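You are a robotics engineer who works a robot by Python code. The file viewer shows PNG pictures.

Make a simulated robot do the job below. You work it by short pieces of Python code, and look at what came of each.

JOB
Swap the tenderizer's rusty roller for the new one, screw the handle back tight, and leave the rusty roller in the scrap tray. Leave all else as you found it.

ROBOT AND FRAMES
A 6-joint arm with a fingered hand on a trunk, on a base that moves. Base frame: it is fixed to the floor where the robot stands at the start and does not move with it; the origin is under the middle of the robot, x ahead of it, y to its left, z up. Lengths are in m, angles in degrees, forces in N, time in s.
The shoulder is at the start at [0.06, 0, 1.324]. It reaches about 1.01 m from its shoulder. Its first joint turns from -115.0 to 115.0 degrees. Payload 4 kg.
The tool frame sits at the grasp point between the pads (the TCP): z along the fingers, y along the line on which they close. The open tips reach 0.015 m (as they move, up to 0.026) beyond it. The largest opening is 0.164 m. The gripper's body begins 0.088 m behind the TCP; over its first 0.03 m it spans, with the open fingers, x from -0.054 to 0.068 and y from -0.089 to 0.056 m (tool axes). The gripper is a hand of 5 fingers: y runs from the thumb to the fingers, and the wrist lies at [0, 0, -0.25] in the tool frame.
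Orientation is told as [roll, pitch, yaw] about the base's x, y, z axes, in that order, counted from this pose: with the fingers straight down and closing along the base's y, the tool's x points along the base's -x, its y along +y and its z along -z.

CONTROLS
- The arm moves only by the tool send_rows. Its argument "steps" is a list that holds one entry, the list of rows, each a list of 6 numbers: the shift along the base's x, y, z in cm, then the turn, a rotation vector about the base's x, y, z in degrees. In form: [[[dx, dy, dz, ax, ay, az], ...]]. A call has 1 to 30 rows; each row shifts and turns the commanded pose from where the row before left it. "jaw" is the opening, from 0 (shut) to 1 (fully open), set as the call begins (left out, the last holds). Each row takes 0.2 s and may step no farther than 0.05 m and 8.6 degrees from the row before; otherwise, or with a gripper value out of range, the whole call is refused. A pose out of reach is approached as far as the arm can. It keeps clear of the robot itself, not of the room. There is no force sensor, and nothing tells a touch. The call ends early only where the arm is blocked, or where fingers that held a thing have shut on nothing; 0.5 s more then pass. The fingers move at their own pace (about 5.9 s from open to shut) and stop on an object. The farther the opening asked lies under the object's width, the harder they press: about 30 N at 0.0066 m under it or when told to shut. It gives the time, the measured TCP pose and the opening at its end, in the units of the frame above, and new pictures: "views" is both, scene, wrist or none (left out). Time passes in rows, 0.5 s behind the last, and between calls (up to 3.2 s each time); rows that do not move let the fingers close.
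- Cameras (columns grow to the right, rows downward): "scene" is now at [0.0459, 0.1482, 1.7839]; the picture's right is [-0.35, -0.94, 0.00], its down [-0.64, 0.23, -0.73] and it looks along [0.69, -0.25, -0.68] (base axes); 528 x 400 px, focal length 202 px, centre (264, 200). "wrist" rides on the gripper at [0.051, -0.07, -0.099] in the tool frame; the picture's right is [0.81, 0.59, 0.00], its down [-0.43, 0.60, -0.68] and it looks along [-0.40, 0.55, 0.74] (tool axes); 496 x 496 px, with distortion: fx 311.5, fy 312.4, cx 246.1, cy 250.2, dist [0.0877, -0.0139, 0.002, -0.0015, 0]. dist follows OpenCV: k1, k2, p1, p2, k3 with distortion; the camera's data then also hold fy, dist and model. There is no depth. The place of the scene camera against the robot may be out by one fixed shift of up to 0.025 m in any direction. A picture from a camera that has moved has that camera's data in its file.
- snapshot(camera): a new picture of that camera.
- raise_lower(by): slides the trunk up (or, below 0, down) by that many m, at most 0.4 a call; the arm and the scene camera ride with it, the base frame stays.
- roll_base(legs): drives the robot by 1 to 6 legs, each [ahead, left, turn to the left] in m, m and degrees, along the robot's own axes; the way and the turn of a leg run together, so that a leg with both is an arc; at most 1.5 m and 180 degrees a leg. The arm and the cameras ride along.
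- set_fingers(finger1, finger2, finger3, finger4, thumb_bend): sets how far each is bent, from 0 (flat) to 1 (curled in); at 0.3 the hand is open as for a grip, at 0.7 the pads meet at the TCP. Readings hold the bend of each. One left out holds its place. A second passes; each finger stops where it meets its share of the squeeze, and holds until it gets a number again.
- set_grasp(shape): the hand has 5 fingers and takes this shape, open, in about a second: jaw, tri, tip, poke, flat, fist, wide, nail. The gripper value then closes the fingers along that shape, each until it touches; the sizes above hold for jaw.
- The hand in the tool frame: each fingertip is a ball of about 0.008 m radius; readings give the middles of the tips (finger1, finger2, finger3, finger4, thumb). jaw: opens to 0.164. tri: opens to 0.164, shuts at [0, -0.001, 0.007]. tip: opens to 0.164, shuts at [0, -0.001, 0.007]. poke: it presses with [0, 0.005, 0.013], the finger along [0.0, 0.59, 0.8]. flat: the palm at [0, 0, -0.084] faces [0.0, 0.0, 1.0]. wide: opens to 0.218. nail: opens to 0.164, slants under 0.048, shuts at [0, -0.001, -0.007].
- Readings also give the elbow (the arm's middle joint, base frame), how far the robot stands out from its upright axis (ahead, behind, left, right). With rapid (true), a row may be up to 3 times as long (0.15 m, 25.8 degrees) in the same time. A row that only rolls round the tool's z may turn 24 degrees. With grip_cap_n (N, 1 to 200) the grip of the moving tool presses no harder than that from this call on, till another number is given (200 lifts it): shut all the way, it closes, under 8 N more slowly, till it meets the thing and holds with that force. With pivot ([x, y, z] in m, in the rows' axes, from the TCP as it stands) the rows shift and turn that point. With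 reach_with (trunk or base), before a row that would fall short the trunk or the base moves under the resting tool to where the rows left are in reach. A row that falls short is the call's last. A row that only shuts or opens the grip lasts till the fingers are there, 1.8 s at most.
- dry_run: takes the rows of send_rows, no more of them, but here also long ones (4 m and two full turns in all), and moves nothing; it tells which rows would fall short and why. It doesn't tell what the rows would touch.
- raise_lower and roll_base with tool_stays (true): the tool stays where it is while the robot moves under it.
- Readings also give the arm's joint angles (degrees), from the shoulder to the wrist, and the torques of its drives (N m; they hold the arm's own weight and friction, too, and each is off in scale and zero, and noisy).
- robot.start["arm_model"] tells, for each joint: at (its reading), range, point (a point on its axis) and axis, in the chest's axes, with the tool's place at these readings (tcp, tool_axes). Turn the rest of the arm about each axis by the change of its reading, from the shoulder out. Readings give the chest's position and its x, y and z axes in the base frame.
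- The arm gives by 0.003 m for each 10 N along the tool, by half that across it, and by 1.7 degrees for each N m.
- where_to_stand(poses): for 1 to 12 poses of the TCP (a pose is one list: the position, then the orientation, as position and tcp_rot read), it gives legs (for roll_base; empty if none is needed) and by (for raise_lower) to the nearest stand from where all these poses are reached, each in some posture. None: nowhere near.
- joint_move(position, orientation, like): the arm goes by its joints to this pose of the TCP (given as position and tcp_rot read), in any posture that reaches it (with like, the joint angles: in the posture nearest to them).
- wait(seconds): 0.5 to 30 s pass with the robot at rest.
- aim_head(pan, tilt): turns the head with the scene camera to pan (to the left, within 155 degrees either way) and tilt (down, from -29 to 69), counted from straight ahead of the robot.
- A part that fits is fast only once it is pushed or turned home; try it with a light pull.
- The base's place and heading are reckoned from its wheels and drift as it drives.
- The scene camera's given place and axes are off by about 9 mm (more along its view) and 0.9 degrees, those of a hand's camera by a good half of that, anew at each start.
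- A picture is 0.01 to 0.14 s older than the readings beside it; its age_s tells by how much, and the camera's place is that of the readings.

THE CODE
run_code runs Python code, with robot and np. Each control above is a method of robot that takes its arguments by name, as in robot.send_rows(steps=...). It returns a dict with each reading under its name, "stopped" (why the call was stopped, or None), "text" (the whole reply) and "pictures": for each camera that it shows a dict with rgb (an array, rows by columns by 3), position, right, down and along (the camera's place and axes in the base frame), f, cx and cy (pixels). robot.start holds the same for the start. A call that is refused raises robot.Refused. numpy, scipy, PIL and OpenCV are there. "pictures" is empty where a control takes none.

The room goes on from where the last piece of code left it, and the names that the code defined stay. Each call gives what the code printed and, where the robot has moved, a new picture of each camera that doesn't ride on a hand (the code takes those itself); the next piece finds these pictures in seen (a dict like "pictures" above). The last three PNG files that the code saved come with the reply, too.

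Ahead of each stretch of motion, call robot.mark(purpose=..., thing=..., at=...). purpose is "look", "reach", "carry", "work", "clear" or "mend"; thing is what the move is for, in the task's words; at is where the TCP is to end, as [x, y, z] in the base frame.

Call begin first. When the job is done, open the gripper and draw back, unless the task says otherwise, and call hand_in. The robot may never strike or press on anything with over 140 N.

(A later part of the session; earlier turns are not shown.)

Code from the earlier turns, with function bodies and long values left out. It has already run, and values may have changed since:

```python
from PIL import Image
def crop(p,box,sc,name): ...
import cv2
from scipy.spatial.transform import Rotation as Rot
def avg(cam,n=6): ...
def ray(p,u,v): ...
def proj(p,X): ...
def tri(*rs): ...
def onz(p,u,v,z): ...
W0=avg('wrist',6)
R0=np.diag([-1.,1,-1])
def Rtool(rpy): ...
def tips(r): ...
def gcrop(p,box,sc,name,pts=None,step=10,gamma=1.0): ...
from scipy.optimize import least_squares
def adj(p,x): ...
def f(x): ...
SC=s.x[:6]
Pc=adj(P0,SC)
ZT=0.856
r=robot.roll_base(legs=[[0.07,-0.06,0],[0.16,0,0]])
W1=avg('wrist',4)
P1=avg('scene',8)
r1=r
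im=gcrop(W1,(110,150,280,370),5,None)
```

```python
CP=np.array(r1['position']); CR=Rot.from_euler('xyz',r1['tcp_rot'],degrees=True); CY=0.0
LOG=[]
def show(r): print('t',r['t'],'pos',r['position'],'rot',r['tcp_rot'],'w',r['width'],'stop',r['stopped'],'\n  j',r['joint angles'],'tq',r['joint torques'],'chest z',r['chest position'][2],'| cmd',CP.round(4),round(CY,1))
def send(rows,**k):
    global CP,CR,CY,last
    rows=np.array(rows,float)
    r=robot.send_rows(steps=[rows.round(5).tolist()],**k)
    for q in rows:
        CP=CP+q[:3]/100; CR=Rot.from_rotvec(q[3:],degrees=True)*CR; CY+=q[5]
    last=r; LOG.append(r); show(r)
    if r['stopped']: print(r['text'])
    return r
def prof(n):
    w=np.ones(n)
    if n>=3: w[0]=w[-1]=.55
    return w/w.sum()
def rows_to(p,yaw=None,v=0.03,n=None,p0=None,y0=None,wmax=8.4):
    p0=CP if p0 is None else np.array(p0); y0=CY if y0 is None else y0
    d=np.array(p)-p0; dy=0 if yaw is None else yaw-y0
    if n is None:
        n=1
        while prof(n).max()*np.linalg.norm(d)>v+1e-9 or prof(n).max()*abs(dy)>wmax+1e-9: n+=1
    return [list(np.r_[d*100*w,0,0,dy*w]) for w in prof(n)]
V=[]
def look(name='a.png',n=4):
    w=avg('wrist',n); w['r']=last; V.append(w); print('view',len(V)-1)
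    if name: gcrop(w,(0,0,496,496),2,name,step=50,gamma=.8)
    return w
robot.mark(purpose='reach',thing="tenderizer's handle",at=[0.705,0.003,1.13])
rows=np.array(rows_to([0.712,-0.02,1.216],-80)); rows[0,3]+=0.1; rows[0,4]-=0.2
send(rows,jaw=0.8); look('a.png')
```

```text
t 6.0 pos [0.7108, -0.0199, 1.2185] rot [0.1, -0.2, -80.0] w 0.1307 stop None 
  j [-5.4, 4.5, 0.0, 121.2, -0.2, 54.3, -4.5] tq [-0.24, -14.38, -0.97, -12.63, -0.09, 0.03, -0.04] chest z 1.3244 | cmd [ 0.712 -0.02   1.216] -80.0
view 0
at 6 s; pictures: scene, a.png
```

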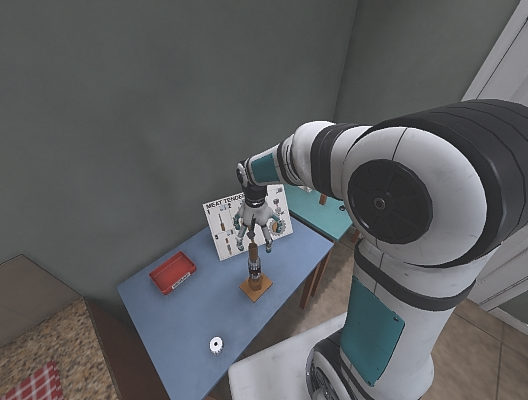

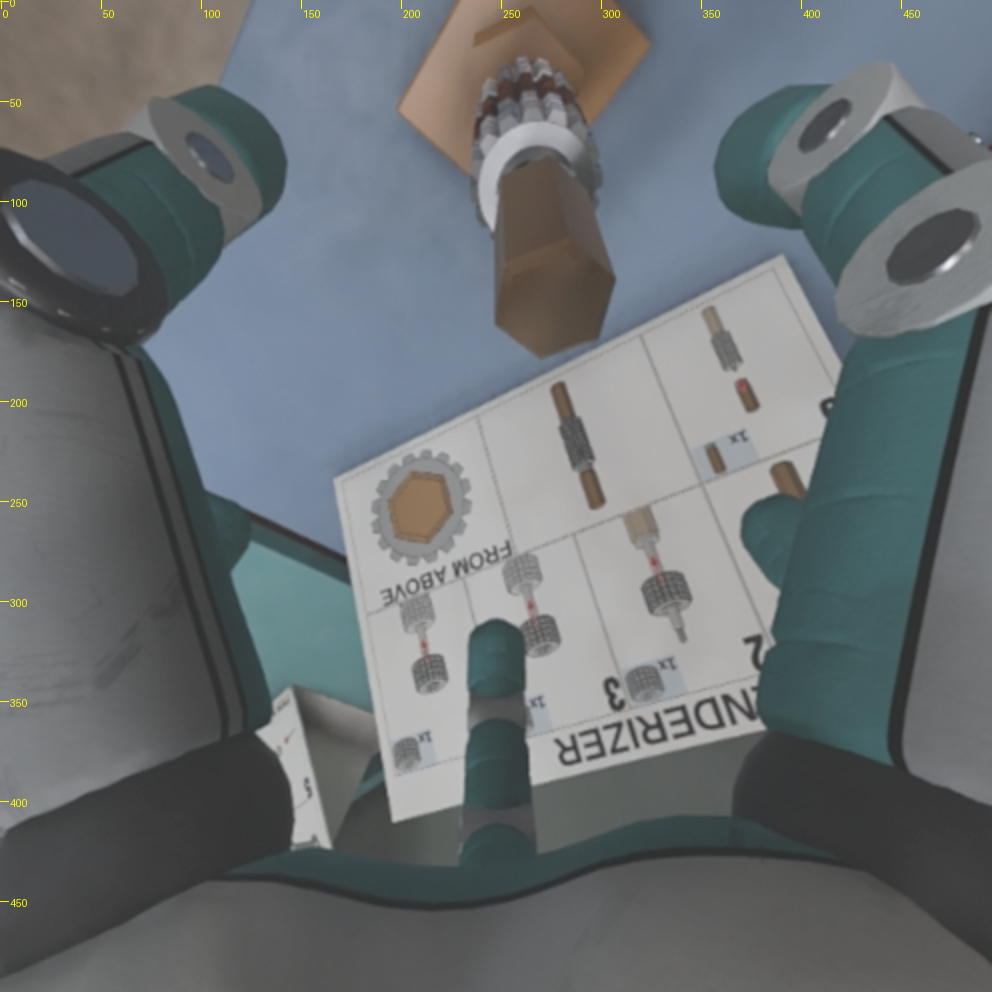

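```python
send(rows_to([0.706,0.002,1.19],-170),jaw=0.6); look('a.png')
gcrop(V[0],(225,20,335,190),6,'b.png',gamma=.8)
```

```text
t 8.9 pos [0.7041, 0.0003, 1.1915] rot [-0.1, -0.3, -169.9] w 0.0978 stop None 
  j [-8.2, 6.5, 0.0, 123.1, 0.2, 50.6, 88.1] tq [0.08, -15.7, -0.78, -11.86, -0.08, -0.16, 0.02] chest z 1.3244 | cmd [0.706 0.002 1.19 ] -170.0
view 1
at 9 s; pictures: scene, a.png, b.png
```

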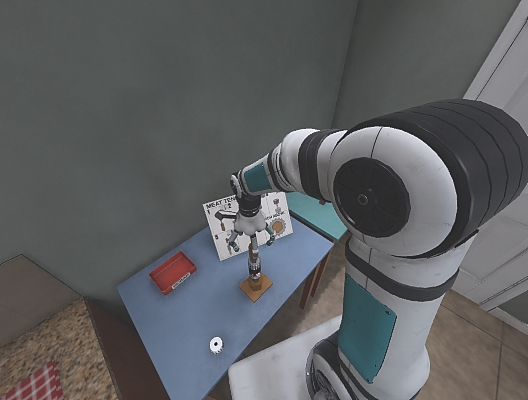

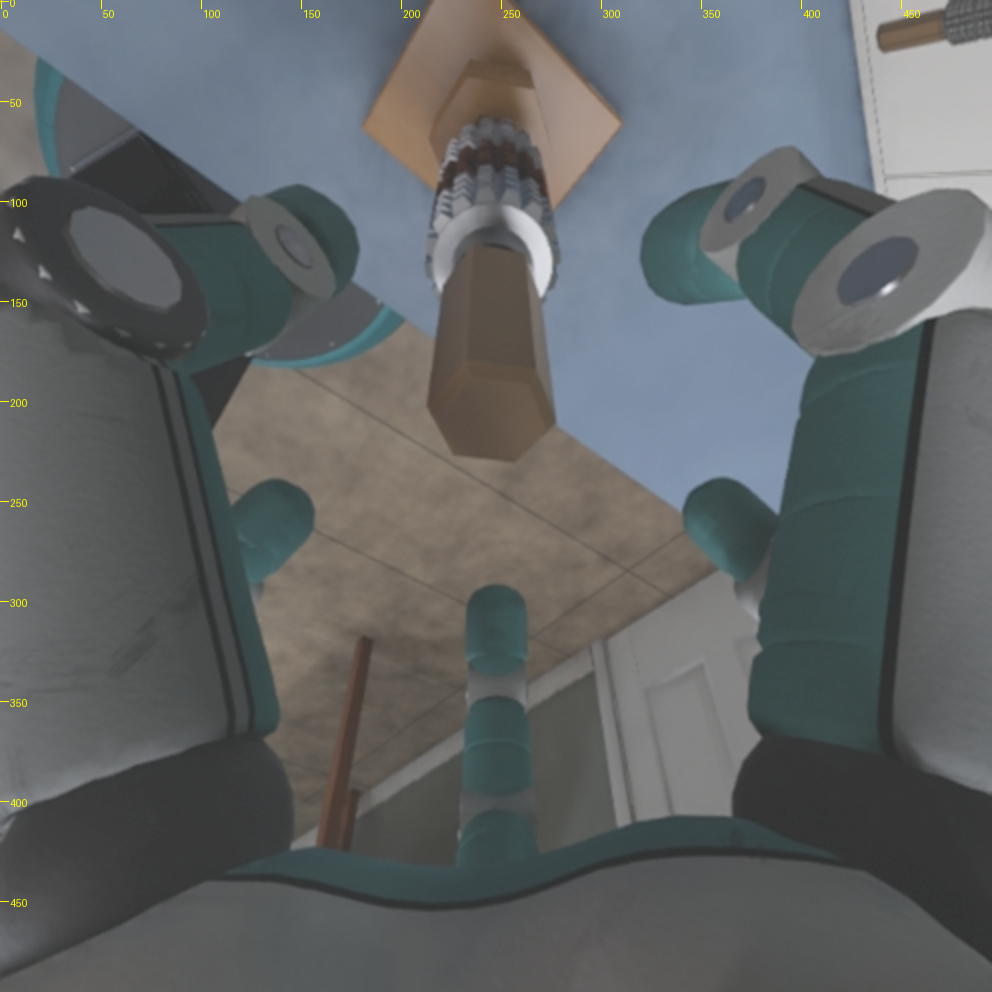

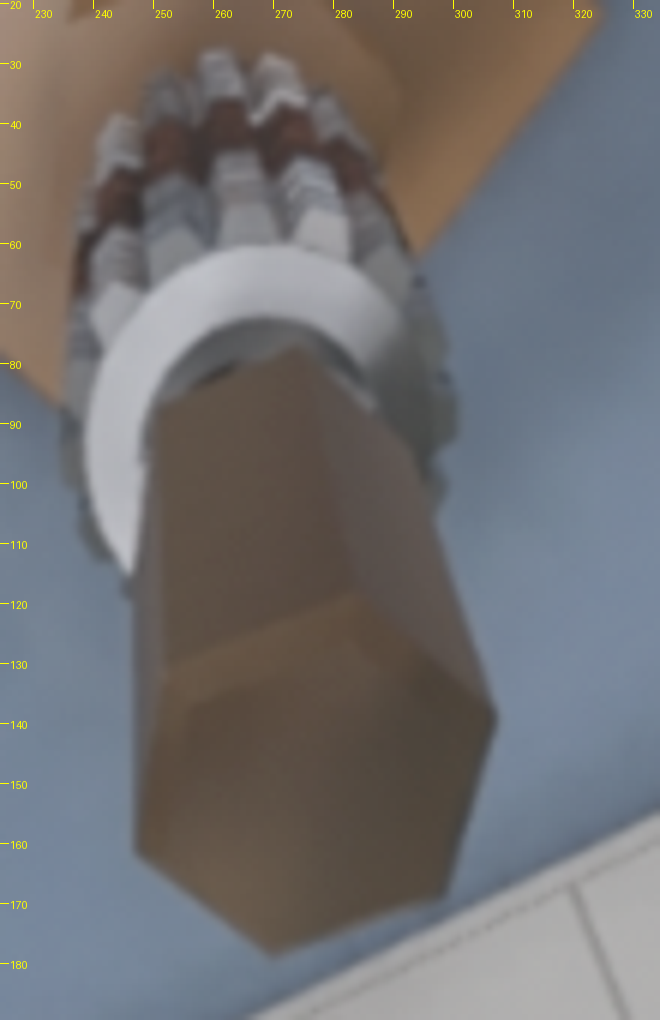

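```python
gcrop(V[1],(195,90,295,240),7,'a.png',gamma=.8)
gcrop(V[1],(170,10,320,110),7,'b.png',gamma=.8)
gcrop(V[0],(185,0,335,100),7,'c.png',gamma=.8)
for w in V+[W1]: print(w['position'],w['right'],w['down'],w['along'])
```

```text
[0.6313 0.0179 1.317 ] [ 0.4396  0.8982 -0.0021] [ 0.6604 -0.3216  0.6786] [ 0.6088 -0.2997 -0.7345]
[0.741  0.0795 1.2911] [ 0.8991 -0.4377 -0.0038] [-0.3193 -0.6617  0.6783] [-0.2994 -0.6087 -0.7347]
[ 0.6976 -0.1968  1.3162] [-0.8093  0.5873  0.0016] [0.4344 0.5968 0.6746] [ 0.3953  0.5468 -0.7381]
at 9 s; pictures: a.png, b.png, c.png
```

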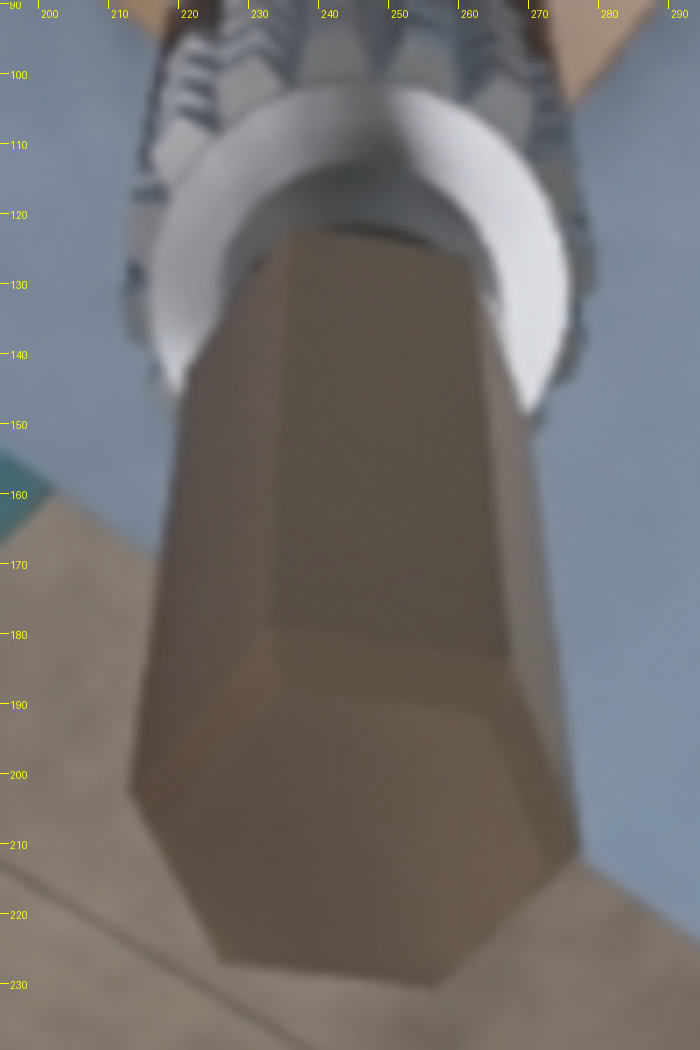

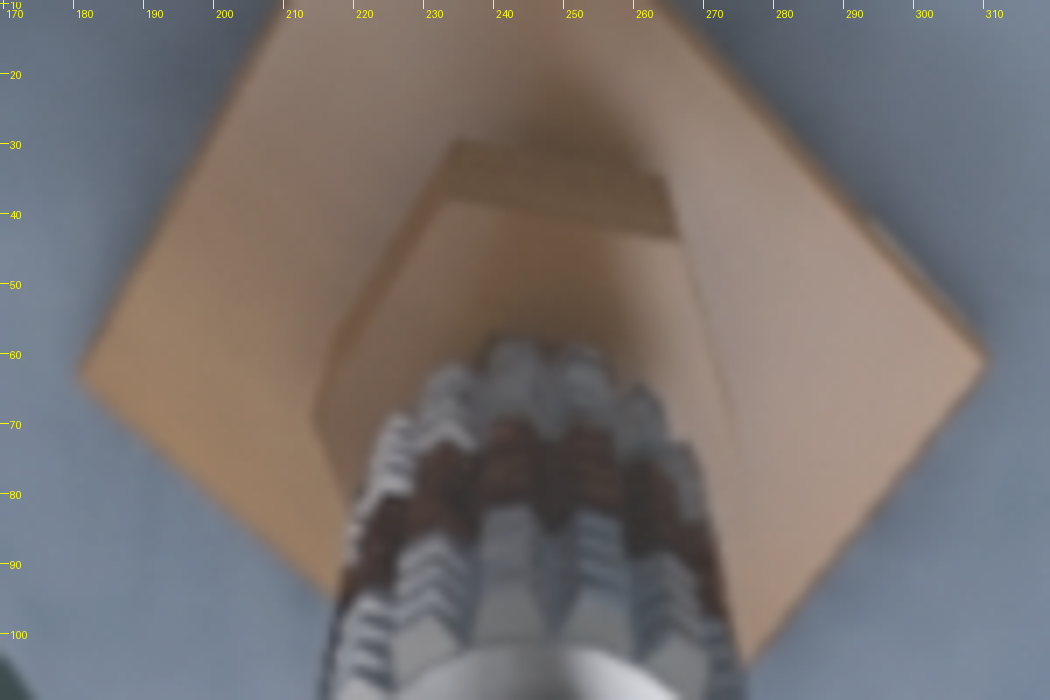

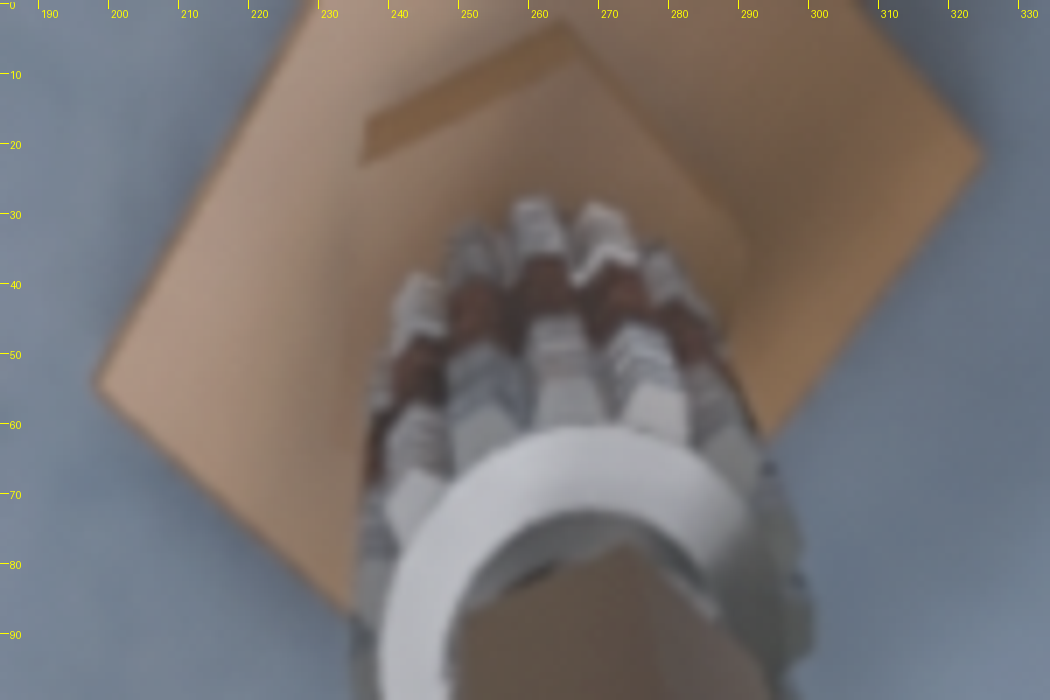

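```python
def camR(p): return np.stack([p['right'],p['down'],p['along']],1)
def wadj(p,m,e=None):
    q=dict(p); R=camR(p); U,_,Vt=np.linalg.svd(R); R=U@Vt
    pos=p['position']+R@m[:3]; R=R@Rot.from_rotvec(m[3:6]).as_matrix()
    if e is not None: pos=pos+e[:3]; R=Rot.from_rotvec(e[3:6]).as_matrix()@R
    q['position']=pos; q['right'],q['down'],q['along']=R.T; return q
def hexv(c,rad,ang,k): a=np.radians(ang+60*np.array(k)); return np.stack([c[0]+rad*np.cos(a),c[1]+rad*np.sin(a),c[2]+0*a],-1)
views={'W0':W0,'W1':W1,0:V[0],1:V[1]}
pts0=dict(A=[0.6856,-0.0684,.86],B=[0.635,0.0384,.86],C=[0.7738,-0.0275,.86],D=[0.722,0.078,.86],cBL=[0.884,0.132,0.86])
obs=[('W0','A',151.3,130.8),('W0','B',224.3,168.3),('W0','C',132.6,185.2),('W0','D',199.8,213.8),('W1','A',313,60.8),('W1','B',382.6,108.5),('W1','C',271.3,131.8),(0,'A',198,54.5),(0,'D',325,21.7),(1,'B',180.6,62.8),(1,'C',310.6,61.4),('W1','cBL',268,233.5),(0,'cBL',391,127)]
hobs={0:[(281.5,117.8),(307.5,139.0),(298.8,168.8),(270.0,179.0),(246.7,161.5),(251.8,130.7)],1:[(232.8,178.8),(267.3,183.7),(277.7,212),(256.5,230.7),(226,227),(212.8,202.3)]}
hbot={0:[(250.8,86.8),(274.3,76.5)],1:[(235.7,122),(261.7,126.5)]}
def BA():
    global M,E,PT,HX
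    vn=list(views); pn=list(pts0)
    def un(x):
        m=x[:6]; h=x[6:12]; e={v:x[12+6*i:18+6*i] for i,v in enumerate(vn)}; o=12+6*len(vn)
        return m,h,e,{n:x[o+3*i:o+3*i+3] for i,n in enumerate(pn)}
    def f(x):
        m,h,e,pt=un(x); r=[m[:3]/.004,m[3:]/np.radians(.45)]; c={}
        for v in vn:
            r+=[e[v][:3]/(np.array([.004,.004,.001]) if v=='W0' else .0007),e[v][3:]/np.radians(.3 if v=='W0' else .12)]; c[v]=wadj(views[v],m,e[v])
        for v,n,a,b in obs: r.append((proj(c[v],pt[n])[0]-[a,b])/.5)
        for dct,z in((hobs,h[2]),(hbot,h[5])):
            for v,l in dct.items():
                q=proj(c[v],hexv([h[0],h[1],z],h[3],h[4],range(6)))
                for o in l: d=q-o; r.append(d[np.argmin((d**2).sum(1))]/.5)
        zs=np.array([pt[n][2] for n in 'ABCD']); r.append((zs-zs.mean())/.0005); r.append((pt['A']+pt['D']-pt['B']-pt['C'])/.001)
        return np.concatenate(r)
    x0=np.r_[np.zeros(6),[.705,.003,1.155,.017,25,1.085],np.zeros(6*len(vn)),np.concatenate([pts0[n] for n in pn])]
    s=least_squares(f,x0,x_scale='jac'); M,HX,E,PT=un(s.x); sd=np.sqrt(np.diag(np.linalg.inv(s.jac.T@s.jac)))
    print('cost',s.cost,len(s.fun)-len(x0)); print('mount',M[:3].round(4),np.degrees(M[3:]).round(2),'sd',sd[:3].round(4),np.degrees(sd[3:6]).round(2)); print('hex',HX.round(4),sd[6:12].round(4))
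    for n in pn: print(n,PT[n].round(4))
    print('plate c',np.mean([PT[n] for n in 'ABCD'],0).round(4))
    for v in vn: print(v,E[v][:3].round(4),np.degrees(E[v][3:]).round(2))
np.set_printoptions(suppress=True,linewidth=160)
BA()
```

```text
cost 18.548238787131144 44
mount [-0.0008 -0.0018 -0.0017] [0.43 0.12 0.04] sd [0.0011 0.0032 0.0033] [0.25 0.26 0.31]
hex [ 0.7013  0.0003  1.1578  0.0168 25.4221  1.0858] [0.0008 0.0007 0.0048 0.0003 0.4774 0.0054]
A [ 0.6816 -0.0742  0.86  ]
B [0.6314 0.0332 0.8599]
C [ 0.771  -0.0319  0.8603]
D [0.7206 0.0753 0.8602]
cBL [0.8802 0.1266 0.8575]
plate c [0.7011 0.0006 0.8601]
W0 [ 0.0023  0.0011 -0.    ] [-0.04  0.07  0.05]
W1 [-0.     -0.0001  0.0001] [ 0.01 -0.01 -0.02]
0 [-0.0001  0.0001 -0.0001] [-0.05  0.03 -0.07]
1 [ 0. -0. -0.] [-0.   -0.07  0.08]
at 9 s; pictures: none, as the robot has not moved
```

```python
CP=CP+[-0.0015,-0.0008,0.002]
AX=np.array([0.7013,0.0003])
rows=np.array(rows_to([*AX,1.132],-250)); rows[:,4]+=0.25/len(rows)
robot.mark(purpose='reach',thing="tenderizer's handle",at=[*AX,1.132])
send(rows,jaw=0.34); look('a.png')
gcrop(V[2],(180,130,320,340),5.5,'b.png',gamma=.8)
gcrop(V[2],(150,0,350,130),5.5,'c.png',gamma=.8)
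```

```text
t 11.6 pos [0.7015, 0.0009, 1.1321] rot [0.3, -0.2, 109.8] w 0.0555 stop None 
  j [-8.2, 12.9, 0.0, 125.7, 0.3, 41.7, 168.2] tq [0.21, -16.9, -1.06, -10.82, -0.02, -0.06, -0.04] chest z 1.3244 | cmd [0.7013 0.0003 1.132 ] -250.0
view 2
at 12 s; pictures: scene, a.png, b.png, c.png
```

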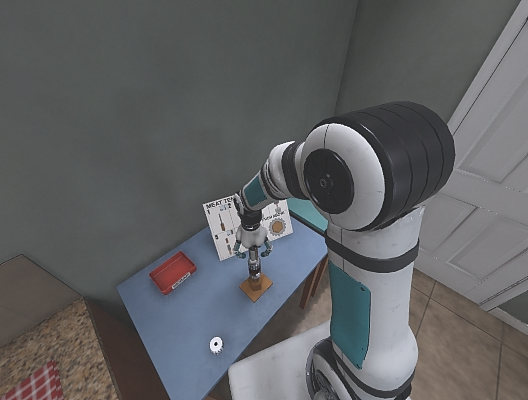

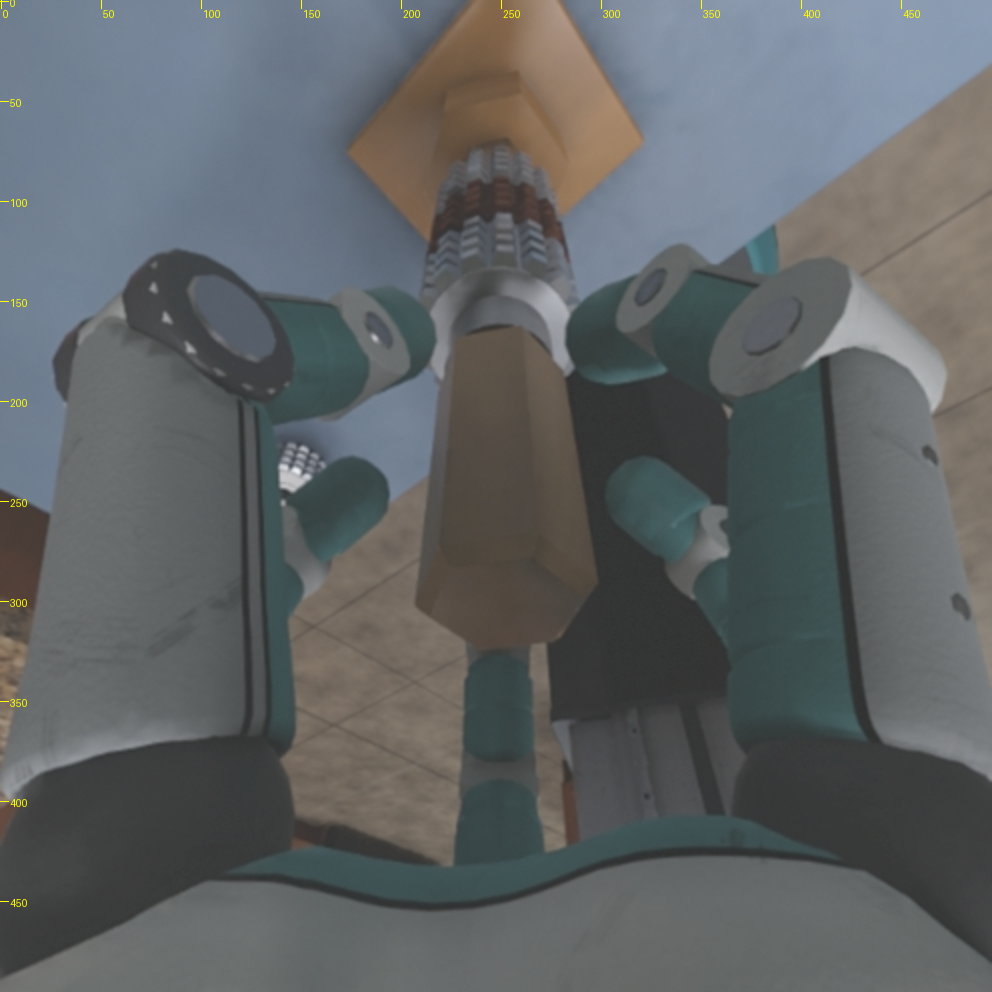

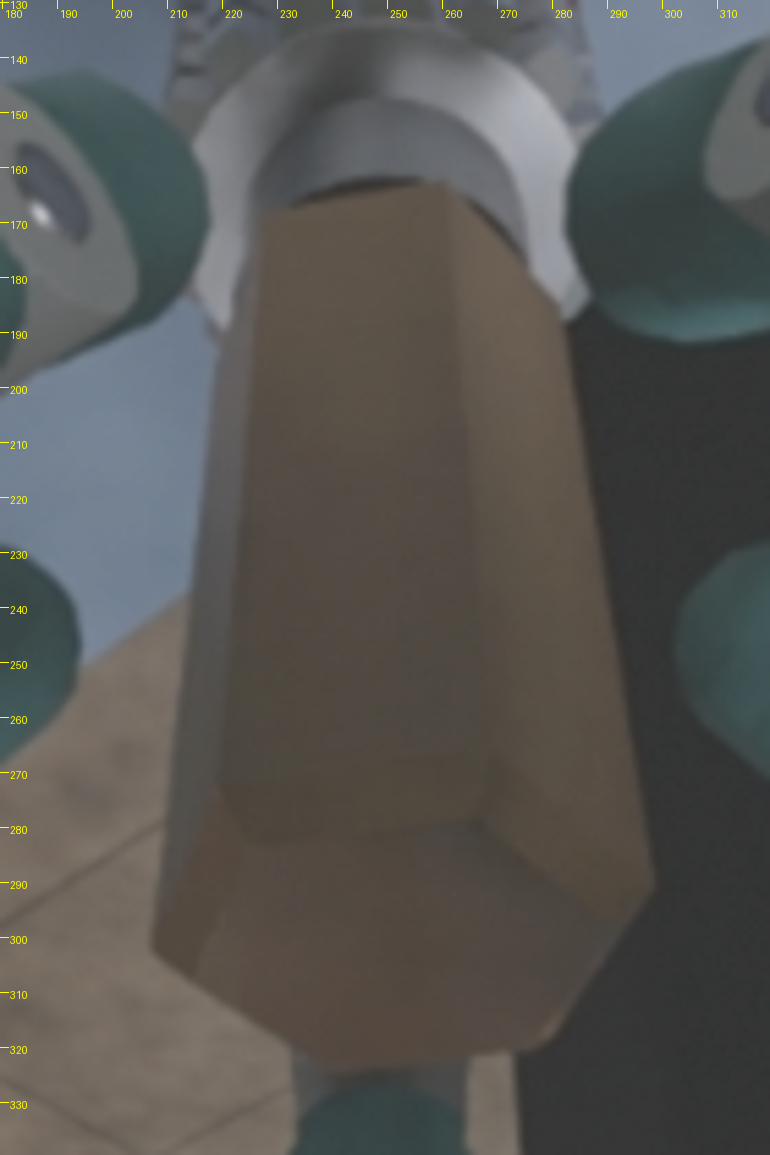

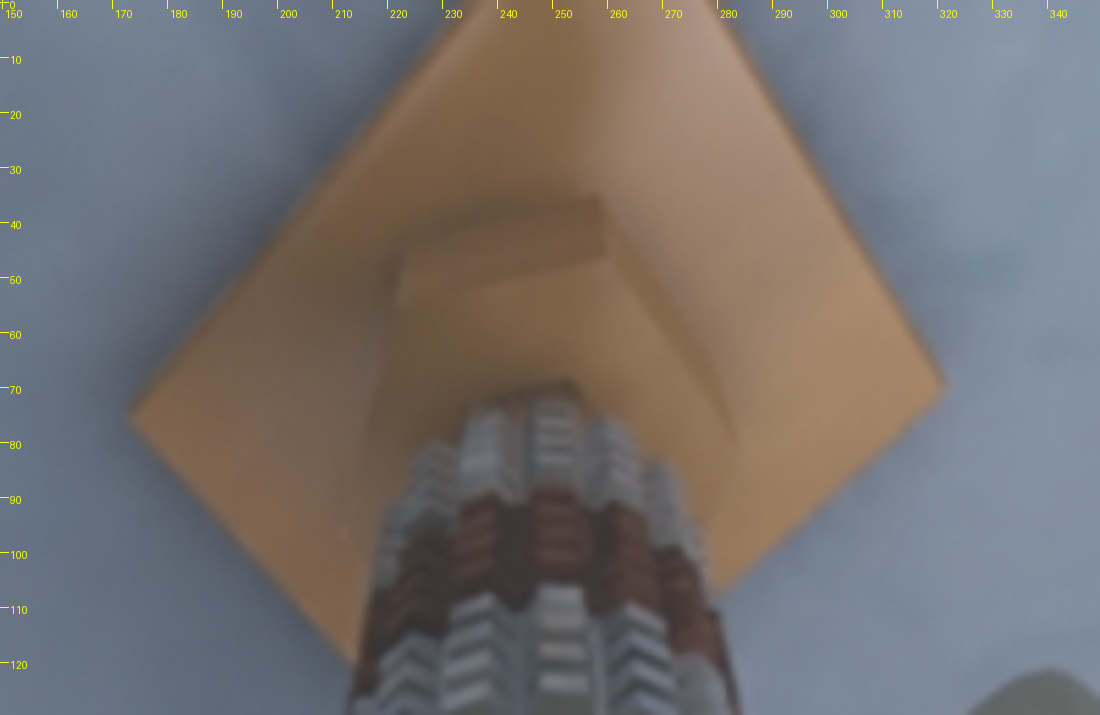

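```python
views[2]=V[2]; obs+=[(2,'D',172.8,75.5),(2,'A',321.8,69.5)]
hobs[2]=[(219.3,271),(268.5,265.5),(298.8,290.7),(206.8,302),(279,319.5)]; hbot[2]=[(227.2,167.8),(260.3,162.2),(281.8,186.5)]
BA()
def toolpose(w):
    # tool pose from the camera's data in the picture
    R=camR(w)@RTC.T; return w['position']-R@PTC,R
# camera in tool frame from the readings (averaged)
ll=[(W0,robot.start),(W1,r1)]+[(w,w['r']) for w in V]
for w,r in ll:
    R=Rtool(r['tcp_rot']); print((R.T@(w['position']-r['position'])).round(4),(R.T@camR(w)).T.round(4).ravel())
RTC=Rot.from_matrix([Rtool(r['tcp_rot']).T@camR(w) for w,r in ll]).mean().as_matrix()
PTC=np.mean([Rtool(r['tcp_rot']).T@(w['position']-r['position']) for w,r in ll],0)
for w,r in ll:
    p,R=toolpose(w); print(p.round(4),Rot.from_matrix(R@R0).as_euler('xyz',degrees=True).round(2),R[:,2].round(4),r['position'],r['tcp_rot'])
print(last['fingertips'])
```

```text
cost 40.71742564978021 64
mount [-0.0006 -0.002  -0.0018] [0.41 0.06 0.15] sd [0.0008 0.0028 0.003 ] [0.17 0.25 0.29]
hex [ 0.7015  0.0004  1.1575  0.0169 24.7969  1.0862] [0.0005 0.0005 0.0042 0.0002 0.4246 0.0044]
A [ 0.6822 -0.0741  0.8601]
B [0.632  0.0334 0.8602]
C [ 0.7713 -0.032   0.8607]
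D [0.7209 0.0754 0.8606]
cBL [0.8811 0.1264 0.8574]
plate c [0.7016 0.0006 0.8604]
W0 [0.0028 0.0012 0.    ] [-0.03  0.04  0.1 ]
W1 [ 0.0001 -0.0001  0.0001] [-0.01 -0.04 -0.03]
0 [-0.0001  0.0001 -0.0001] [-0.06 -0.01 -0.07]
1 [ 0.0001  0.0001 -0.0002] [-0.02 -0.09  0.04]
2 [-0.0002 -0.0001  0.0002] [-0.02 -0.05  0.04]
[ 0.0509 -0.0705 -0.0999] [ 0.8086  0.5884  0.0008 -0.4329  0.5958 -0.6764 -0.3985  0.5466  0.7365]
[ 0.0515 -0.0691 -0.0998] [ 0.8093  0.5873  0.0002 -0.432   0.5956 -0.6772 -0.3979  0.5481  0.7358]
[ 0.0507 -0.0716 -0.0988] [ 0.8082  0.5889  0.0003 -0.4338  0.5957 -0.6761 -0.3983  0.5462  0.7368]
[ 0.0497 -0.0717 -0.0997] [ 0.8084  0.5886 -0.0015 -0.4339  0.5943 -0.6771 -0.3977  0.548   0.7358]
[ 0.0495 -0.0699 -0.0976] [ 0.8092  0.5875  0.0012 -0.4319  0.5961 -0.6769 -0.3982  0.5473  0.7362]
[ 0.5143 -0.0678  1.2179] [-0.04  0.09 -0.02] [-0.0015 -0.0007 -0.9999] [0.5147, -0.0678, 1.2172] [0.0, 0.1, 0.0]
[ 0.7477 -0.1263  1.2168] [-0.07  0.18  0.06] [-0.0031 -0.0012 -0.9999] [0.7488, -0.1279, 1.2161] [-0.1, 0.2, 0.0]
[ 0.7096 -0.0199  1.218 ] [  0.05  -0.17 -80.05] [ 0.0014 -0.0028 -1.    ] [0.7108, -0.0199, 1.2185] [0.1, -0.2, -80.0]
[0.7032 0.0012 1.1921] [  -0.02   -0.24 -169.93] [-0.0042 -0.0004 -0.9999] [0.7041, 0.0003, 1.1915] [-0.1, -0.3, -169.9]
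[0.7005 0.0016 1.1306] [  0.28  -0.25 109.84] [-0.006   0.0024 -1.    ] [0.7015, 0.0009, 1.1321] [0.3, -0.2, 109.8]
[[0.0347, -0.0115, 0.0061], [0.0212, 0.0291, 0.0063], [-0.0217, 0.0289, 0.0066], [-0.0339, -0.0111, 0.0063], [0.0009, -0.036, 0.0064]]
at 12 s; pictures: none, as the robot has not moved
```

```python
AX=np.array([0.7015,0.0004])
robot.mark(purpose='work',thing="tenderizer's handle (unscrew)",at=[*AX,1.133])
send([[0.05,-0.08,0,0,-0.15,0],[0]*6,[0]*6,[0]*6,[0]*6,[0]*6,[0]*6],jaw=0.0); print(last['fingertips']); look('a.png')
```

```text
t 14.1 pos [0.7021, 0.0004, 1.1305] rot [0.3, -0.3, 109.8] w 0.0294 stop None 
  j [-8.1, 12.8, 0.0, 125.9, 0.4, 41.5, 168.0] tq [-0.03, -20.68, -1.08, -12.65, -0.18, -0.04, 0.05] chest z 1.3242 | cmd [ 0.7018 -0.0005  1.132 ] -250.0
[[0.0193, -0.0064, 0.0058], [0.0121, 0.0162, 0.0052], [-0.012, 0.0159, 0.0063], [-0.0207, -0.0055, 0.0062], [0.0002, -0.0209, 0.0057]]
view 3
at 14 s; pictures: scene, a.png
```

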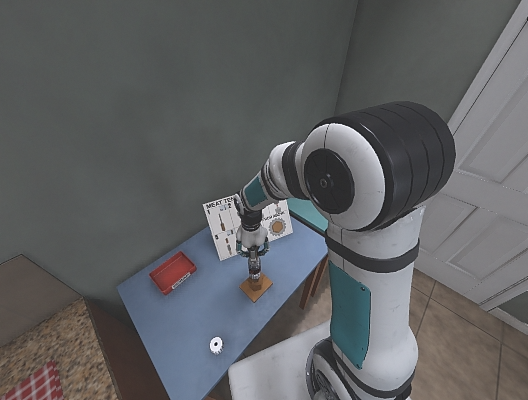

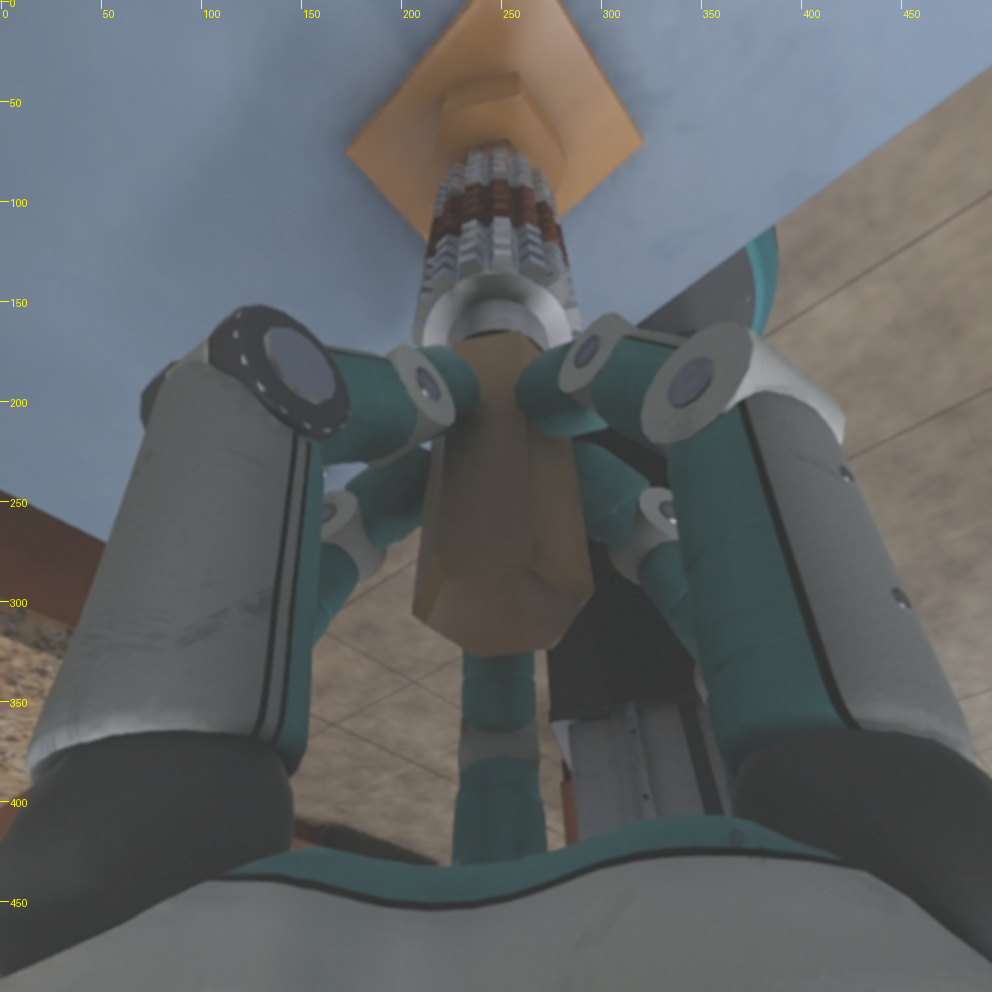

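```python
send([[0,0,0,0,0,a] for a in (4,7,10,13,13,13)]); print(last['fingertips']); w=look(None)
def cam(w): return wadj(w,M)
plate=np.array([PT[n] for n in 'ABCD'])
gcrop(w,(0,0,496,496),2,'a.png',proj(cam(w),plate),step=50,gamma=.8)
print(toolpose(w))
```

```text
t 15.8 pos [0.7008, -0.0012, 1.1321] rot [0.1, -0.2, 170.2] w 0.0298 stop None 
  j [-8.1, 12.6, 0.0, 126.1, 0.1, 41.4, 107.8] tq [0.17, -20.04, -0.95, -15.25, -0.08, -0.67, -0.07] chest z 1.3252 | cmd [ 0.7018 -0.0005  1.132 ] -190.0
[[0.0233, -0.0077, 0.0071], [0.0143, 0.0134, 0.0053], [-0.002, 0.0164, 0.002], [-0.0109, 0.011, -0.0022], [0.0003, -0.0234, 0.0062]]
view 4
(array([ 0.70081191, -0.00155879,  1.13312312]), array([[ 0.98535978, -0.1700561 , -0.00685792],
       [-0.17015077, -0.98545947, -0.00131422],
       [-0.00658386,  0.00239329, -0.99999601]]))
at 16 s; pictures: scene, a.png
```

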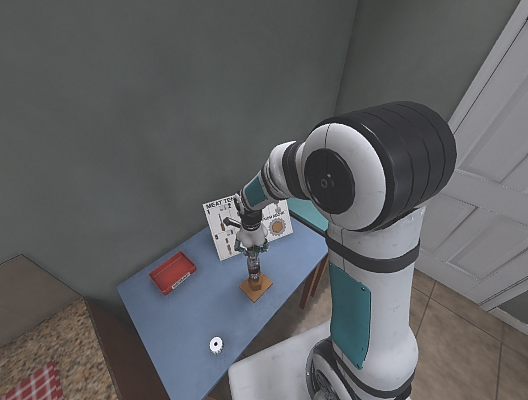

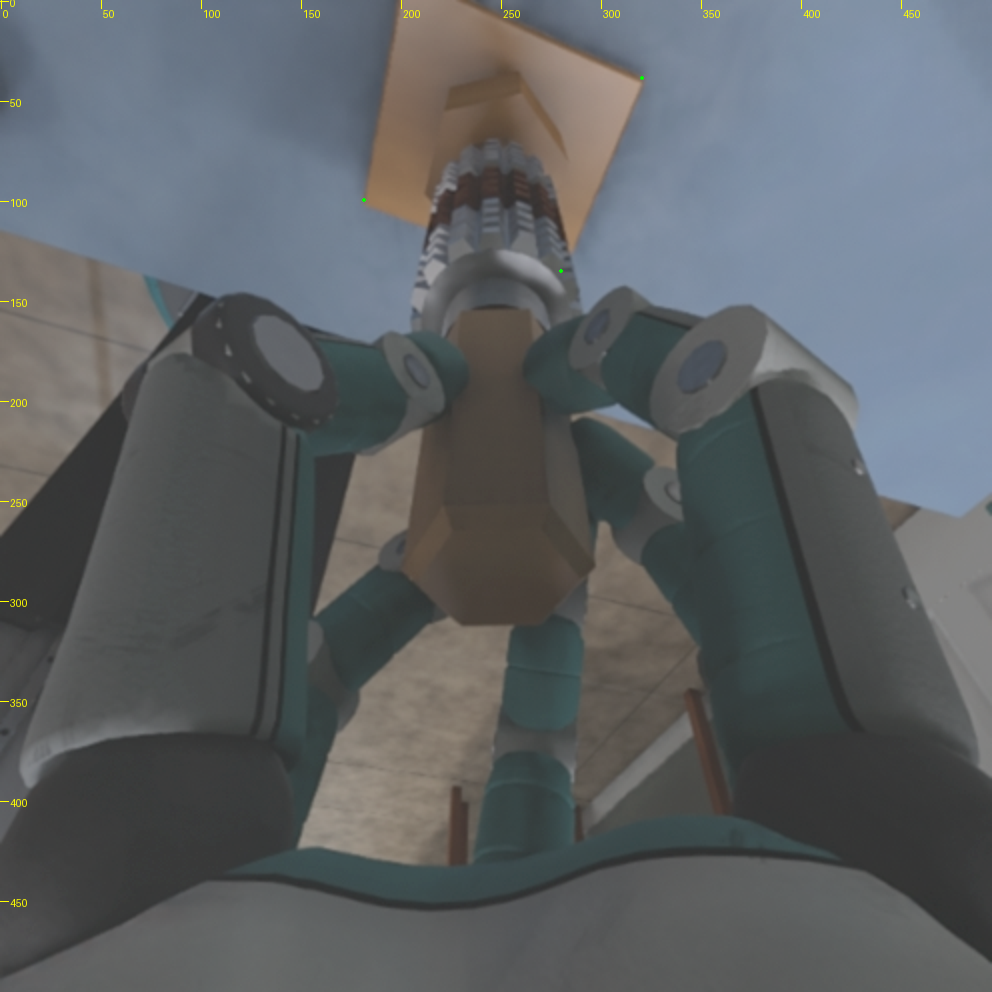

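```python
def side(ims,name):
    W=sum(i.width for i in ims); H=max(i.height for i in ims); o=Image.new('RGB',(W,H)); x=0
    for i in ims: o.paste(i,(x,0)); x+=i.width
    o.save(name)
side([gcrop(V[i],(200,30,300,200),5,None,gamma=.75) for i in (2,3,4)],'a.png')
def enh(w,box):
    a=w['rgb'][box[1]:box[3],box[0]:box[2]].astype(np.float32).mean(2); d=cv2.GaussianBlur(a,(0,0),.8)-cv2.GaussianBlur(a,(0,0),5)
    return Image.fromarray(np.clip(128+d*30,0,255).astype(np.uint8)).resize(((box[2]-box[0])*5,(box[3]-box[1])*5),Image.BICUBIC).convert('RGB')
side([enh(V[i],(200,140,300,330)) for i in (2,3,4)],'b.png')
print(last['text'])
```

```text
t: 15.8
position: [0.7008, -0.0012, 1.1321]
tcp_rot: [0.1, -0.2, 170.2]
width: 0.0298
shape: jaw
bend: [0.62, 0.65, 0.69, 0.73, 0.62]
fingertips: [[0.0233, -0.0077, 0.0071], [0.0143, 0.0134, 0.0053], [-0.002, 0.0164, 0.002], [-0.0109, 0.011, -0.0022], [0.0003, -0.0234, 0.0062]]
joint angles: [-8.1, 12.6, 0.0, 126.1, 0.1, 41.4, 107.8]
joint torques: [0.17, -20.04, -0.95, -15.25, -0.08, -0.67, -0.07]
elbow: [0.4061, -0.0452, 1.6612]
joints allow a turn about the tool's z of: [60.0, -280.0]
trunk travel left (down, up): [-0.852, 0.138]
robot x, y, heading: [0.2321, -0.0582, -0.1]
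stands out: [0.553, 0.335, 0.318, 0.319]
chest position: [0.2351, -0.0588, 1.3252]
chest axes: [[1.0, -0.0001, -0.0009], [0.0001, 1.0, -0.0011], [0.0009, 0.0011, 1.0]]
head pan, tilt: [-20.3, 42.8]
at 16 s; pictures: a.png, b.png
```

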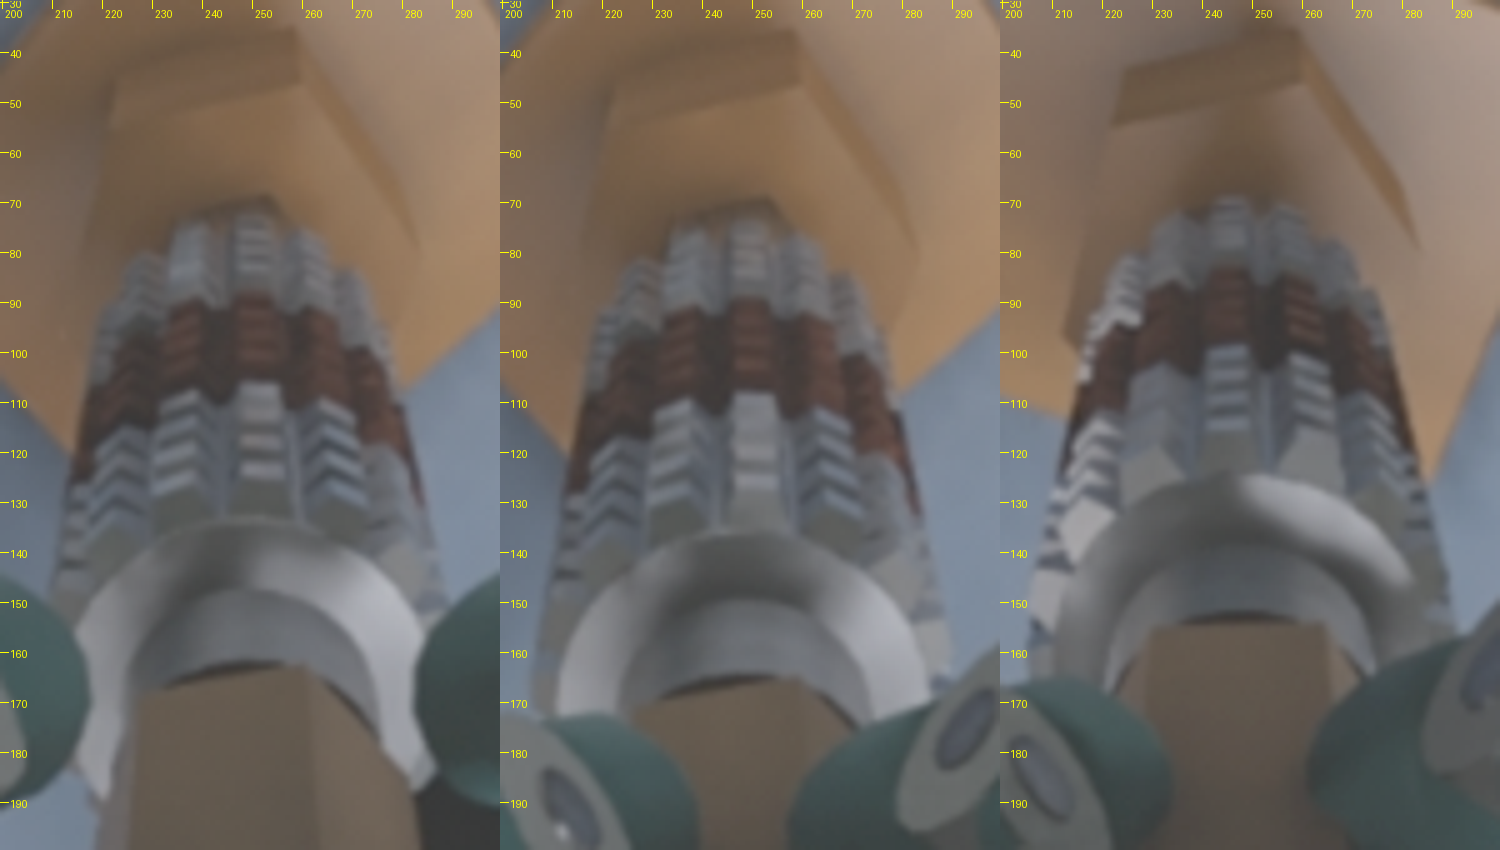

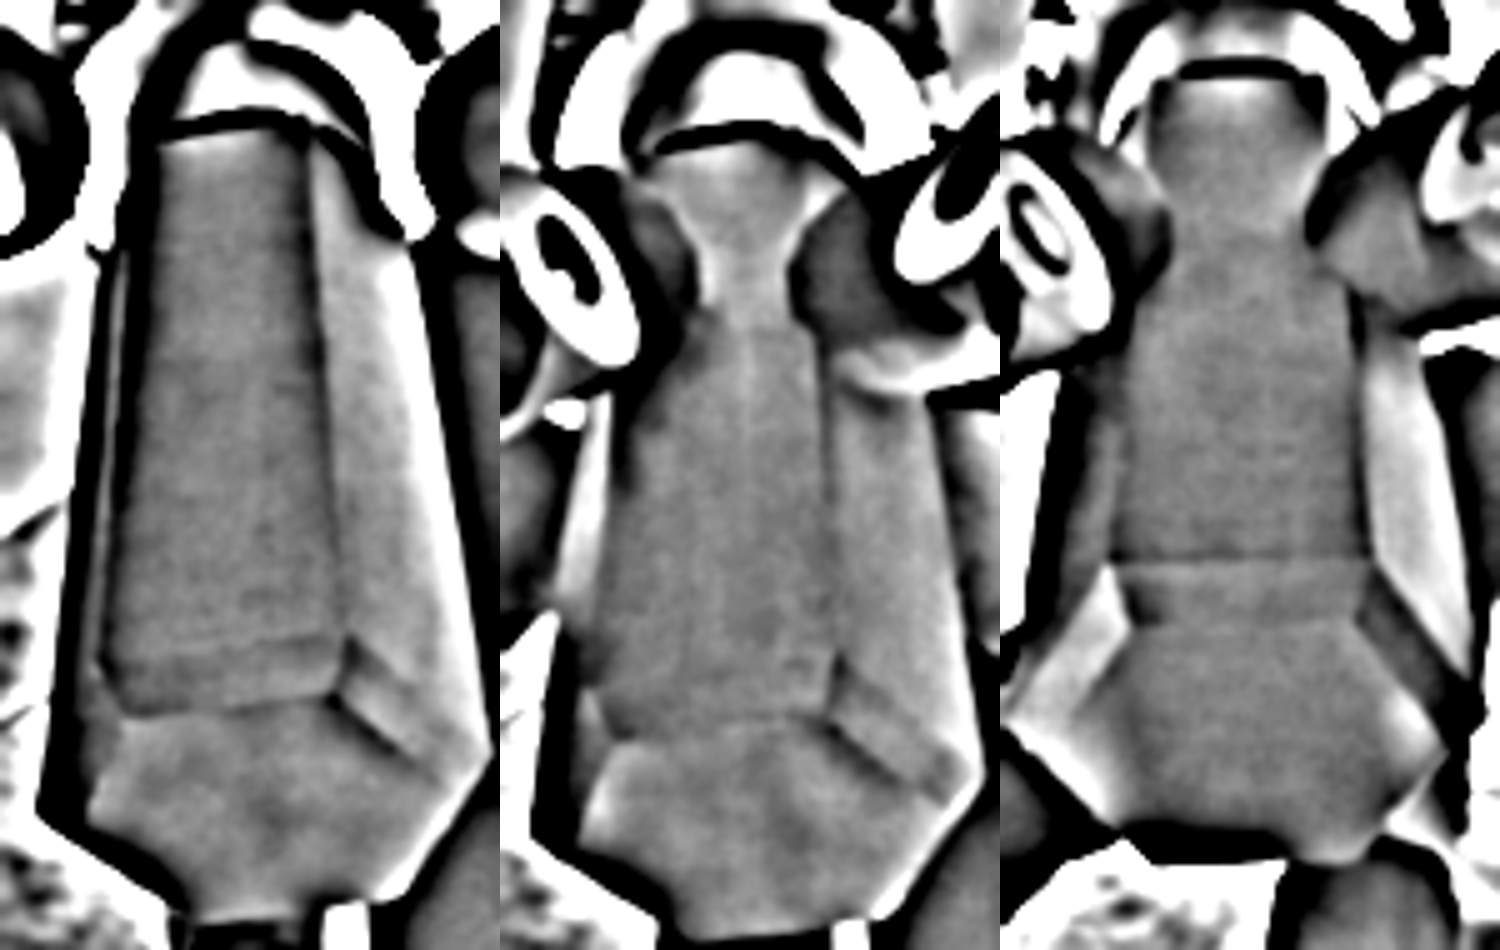

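```python
robot.mark(purpose='mend',thing="tenderizer's handle (re-seat the fingers)",at=[*AX,1.132])
send([[0]*6]+[[0,0,0,0,0,a] for a in (-10,-20,-20,-10)],jaw=0.28); print(last['fingertips']); w=look(None)
send([[0]*6,[0]*6],jaw=0.0,grip_cap_n=12); print(last['fingertips']); w=look(None)
side([gcrop(V[i],(150,0,350,340),3.2,None,proj(cam(V[i]),plate),step=20,gamma=.75) for i in (5,6)],'a.png')
```

```text
t 18.9 pos [0.7018, 0.0001, 1.1324] rot [0.2, -0.1, 110.2] w 0.0465 stop None 
  j [-8.1, 12.7, 0.0, 125.8, 0.2, 41.5, 167.8] tq [-0.55, -16.66, -0.8, -10.38, -0.17, -0.22, 0.08] chest z 1.325 | cmd [ 0.7018 -0.0005  1.132 ] -250.0
[[0.0299, -0.0103, 0.0068], [0.019, 0.0252, 0.0059], [-0.0177, 0.0251, 0.0073], [-0.03, -0.0105, 0.0068], [0.0002, -0.0306, 0.0056]]
view 5
t 21.0 pos [0.7016, 0.0002, 1.1319] rot [0.2, -0.2, 110.2] w 0.0277 stop None 
  j [-8.1, 12.8, 0.0, 125.9, 0.3, 41.5, 167.7] tq [0.15, -17.15, -0.91, -11.26, -0.15, -0.16, 0.07] chest z 1.325 | cmd [ 0.7018 -0.0005  1.132 ] -250.0
[[0.0221, -0.0065, 0.0073], [0.0122, 0.0172, 0.0058], [-0.0116, 0.0169, 0.0067], [-0.0187, -0.0056, 0.0077], [0.0005, -0.0222, 0.0058]]
view 6
at 21 s; pictures: scene, a.png
```

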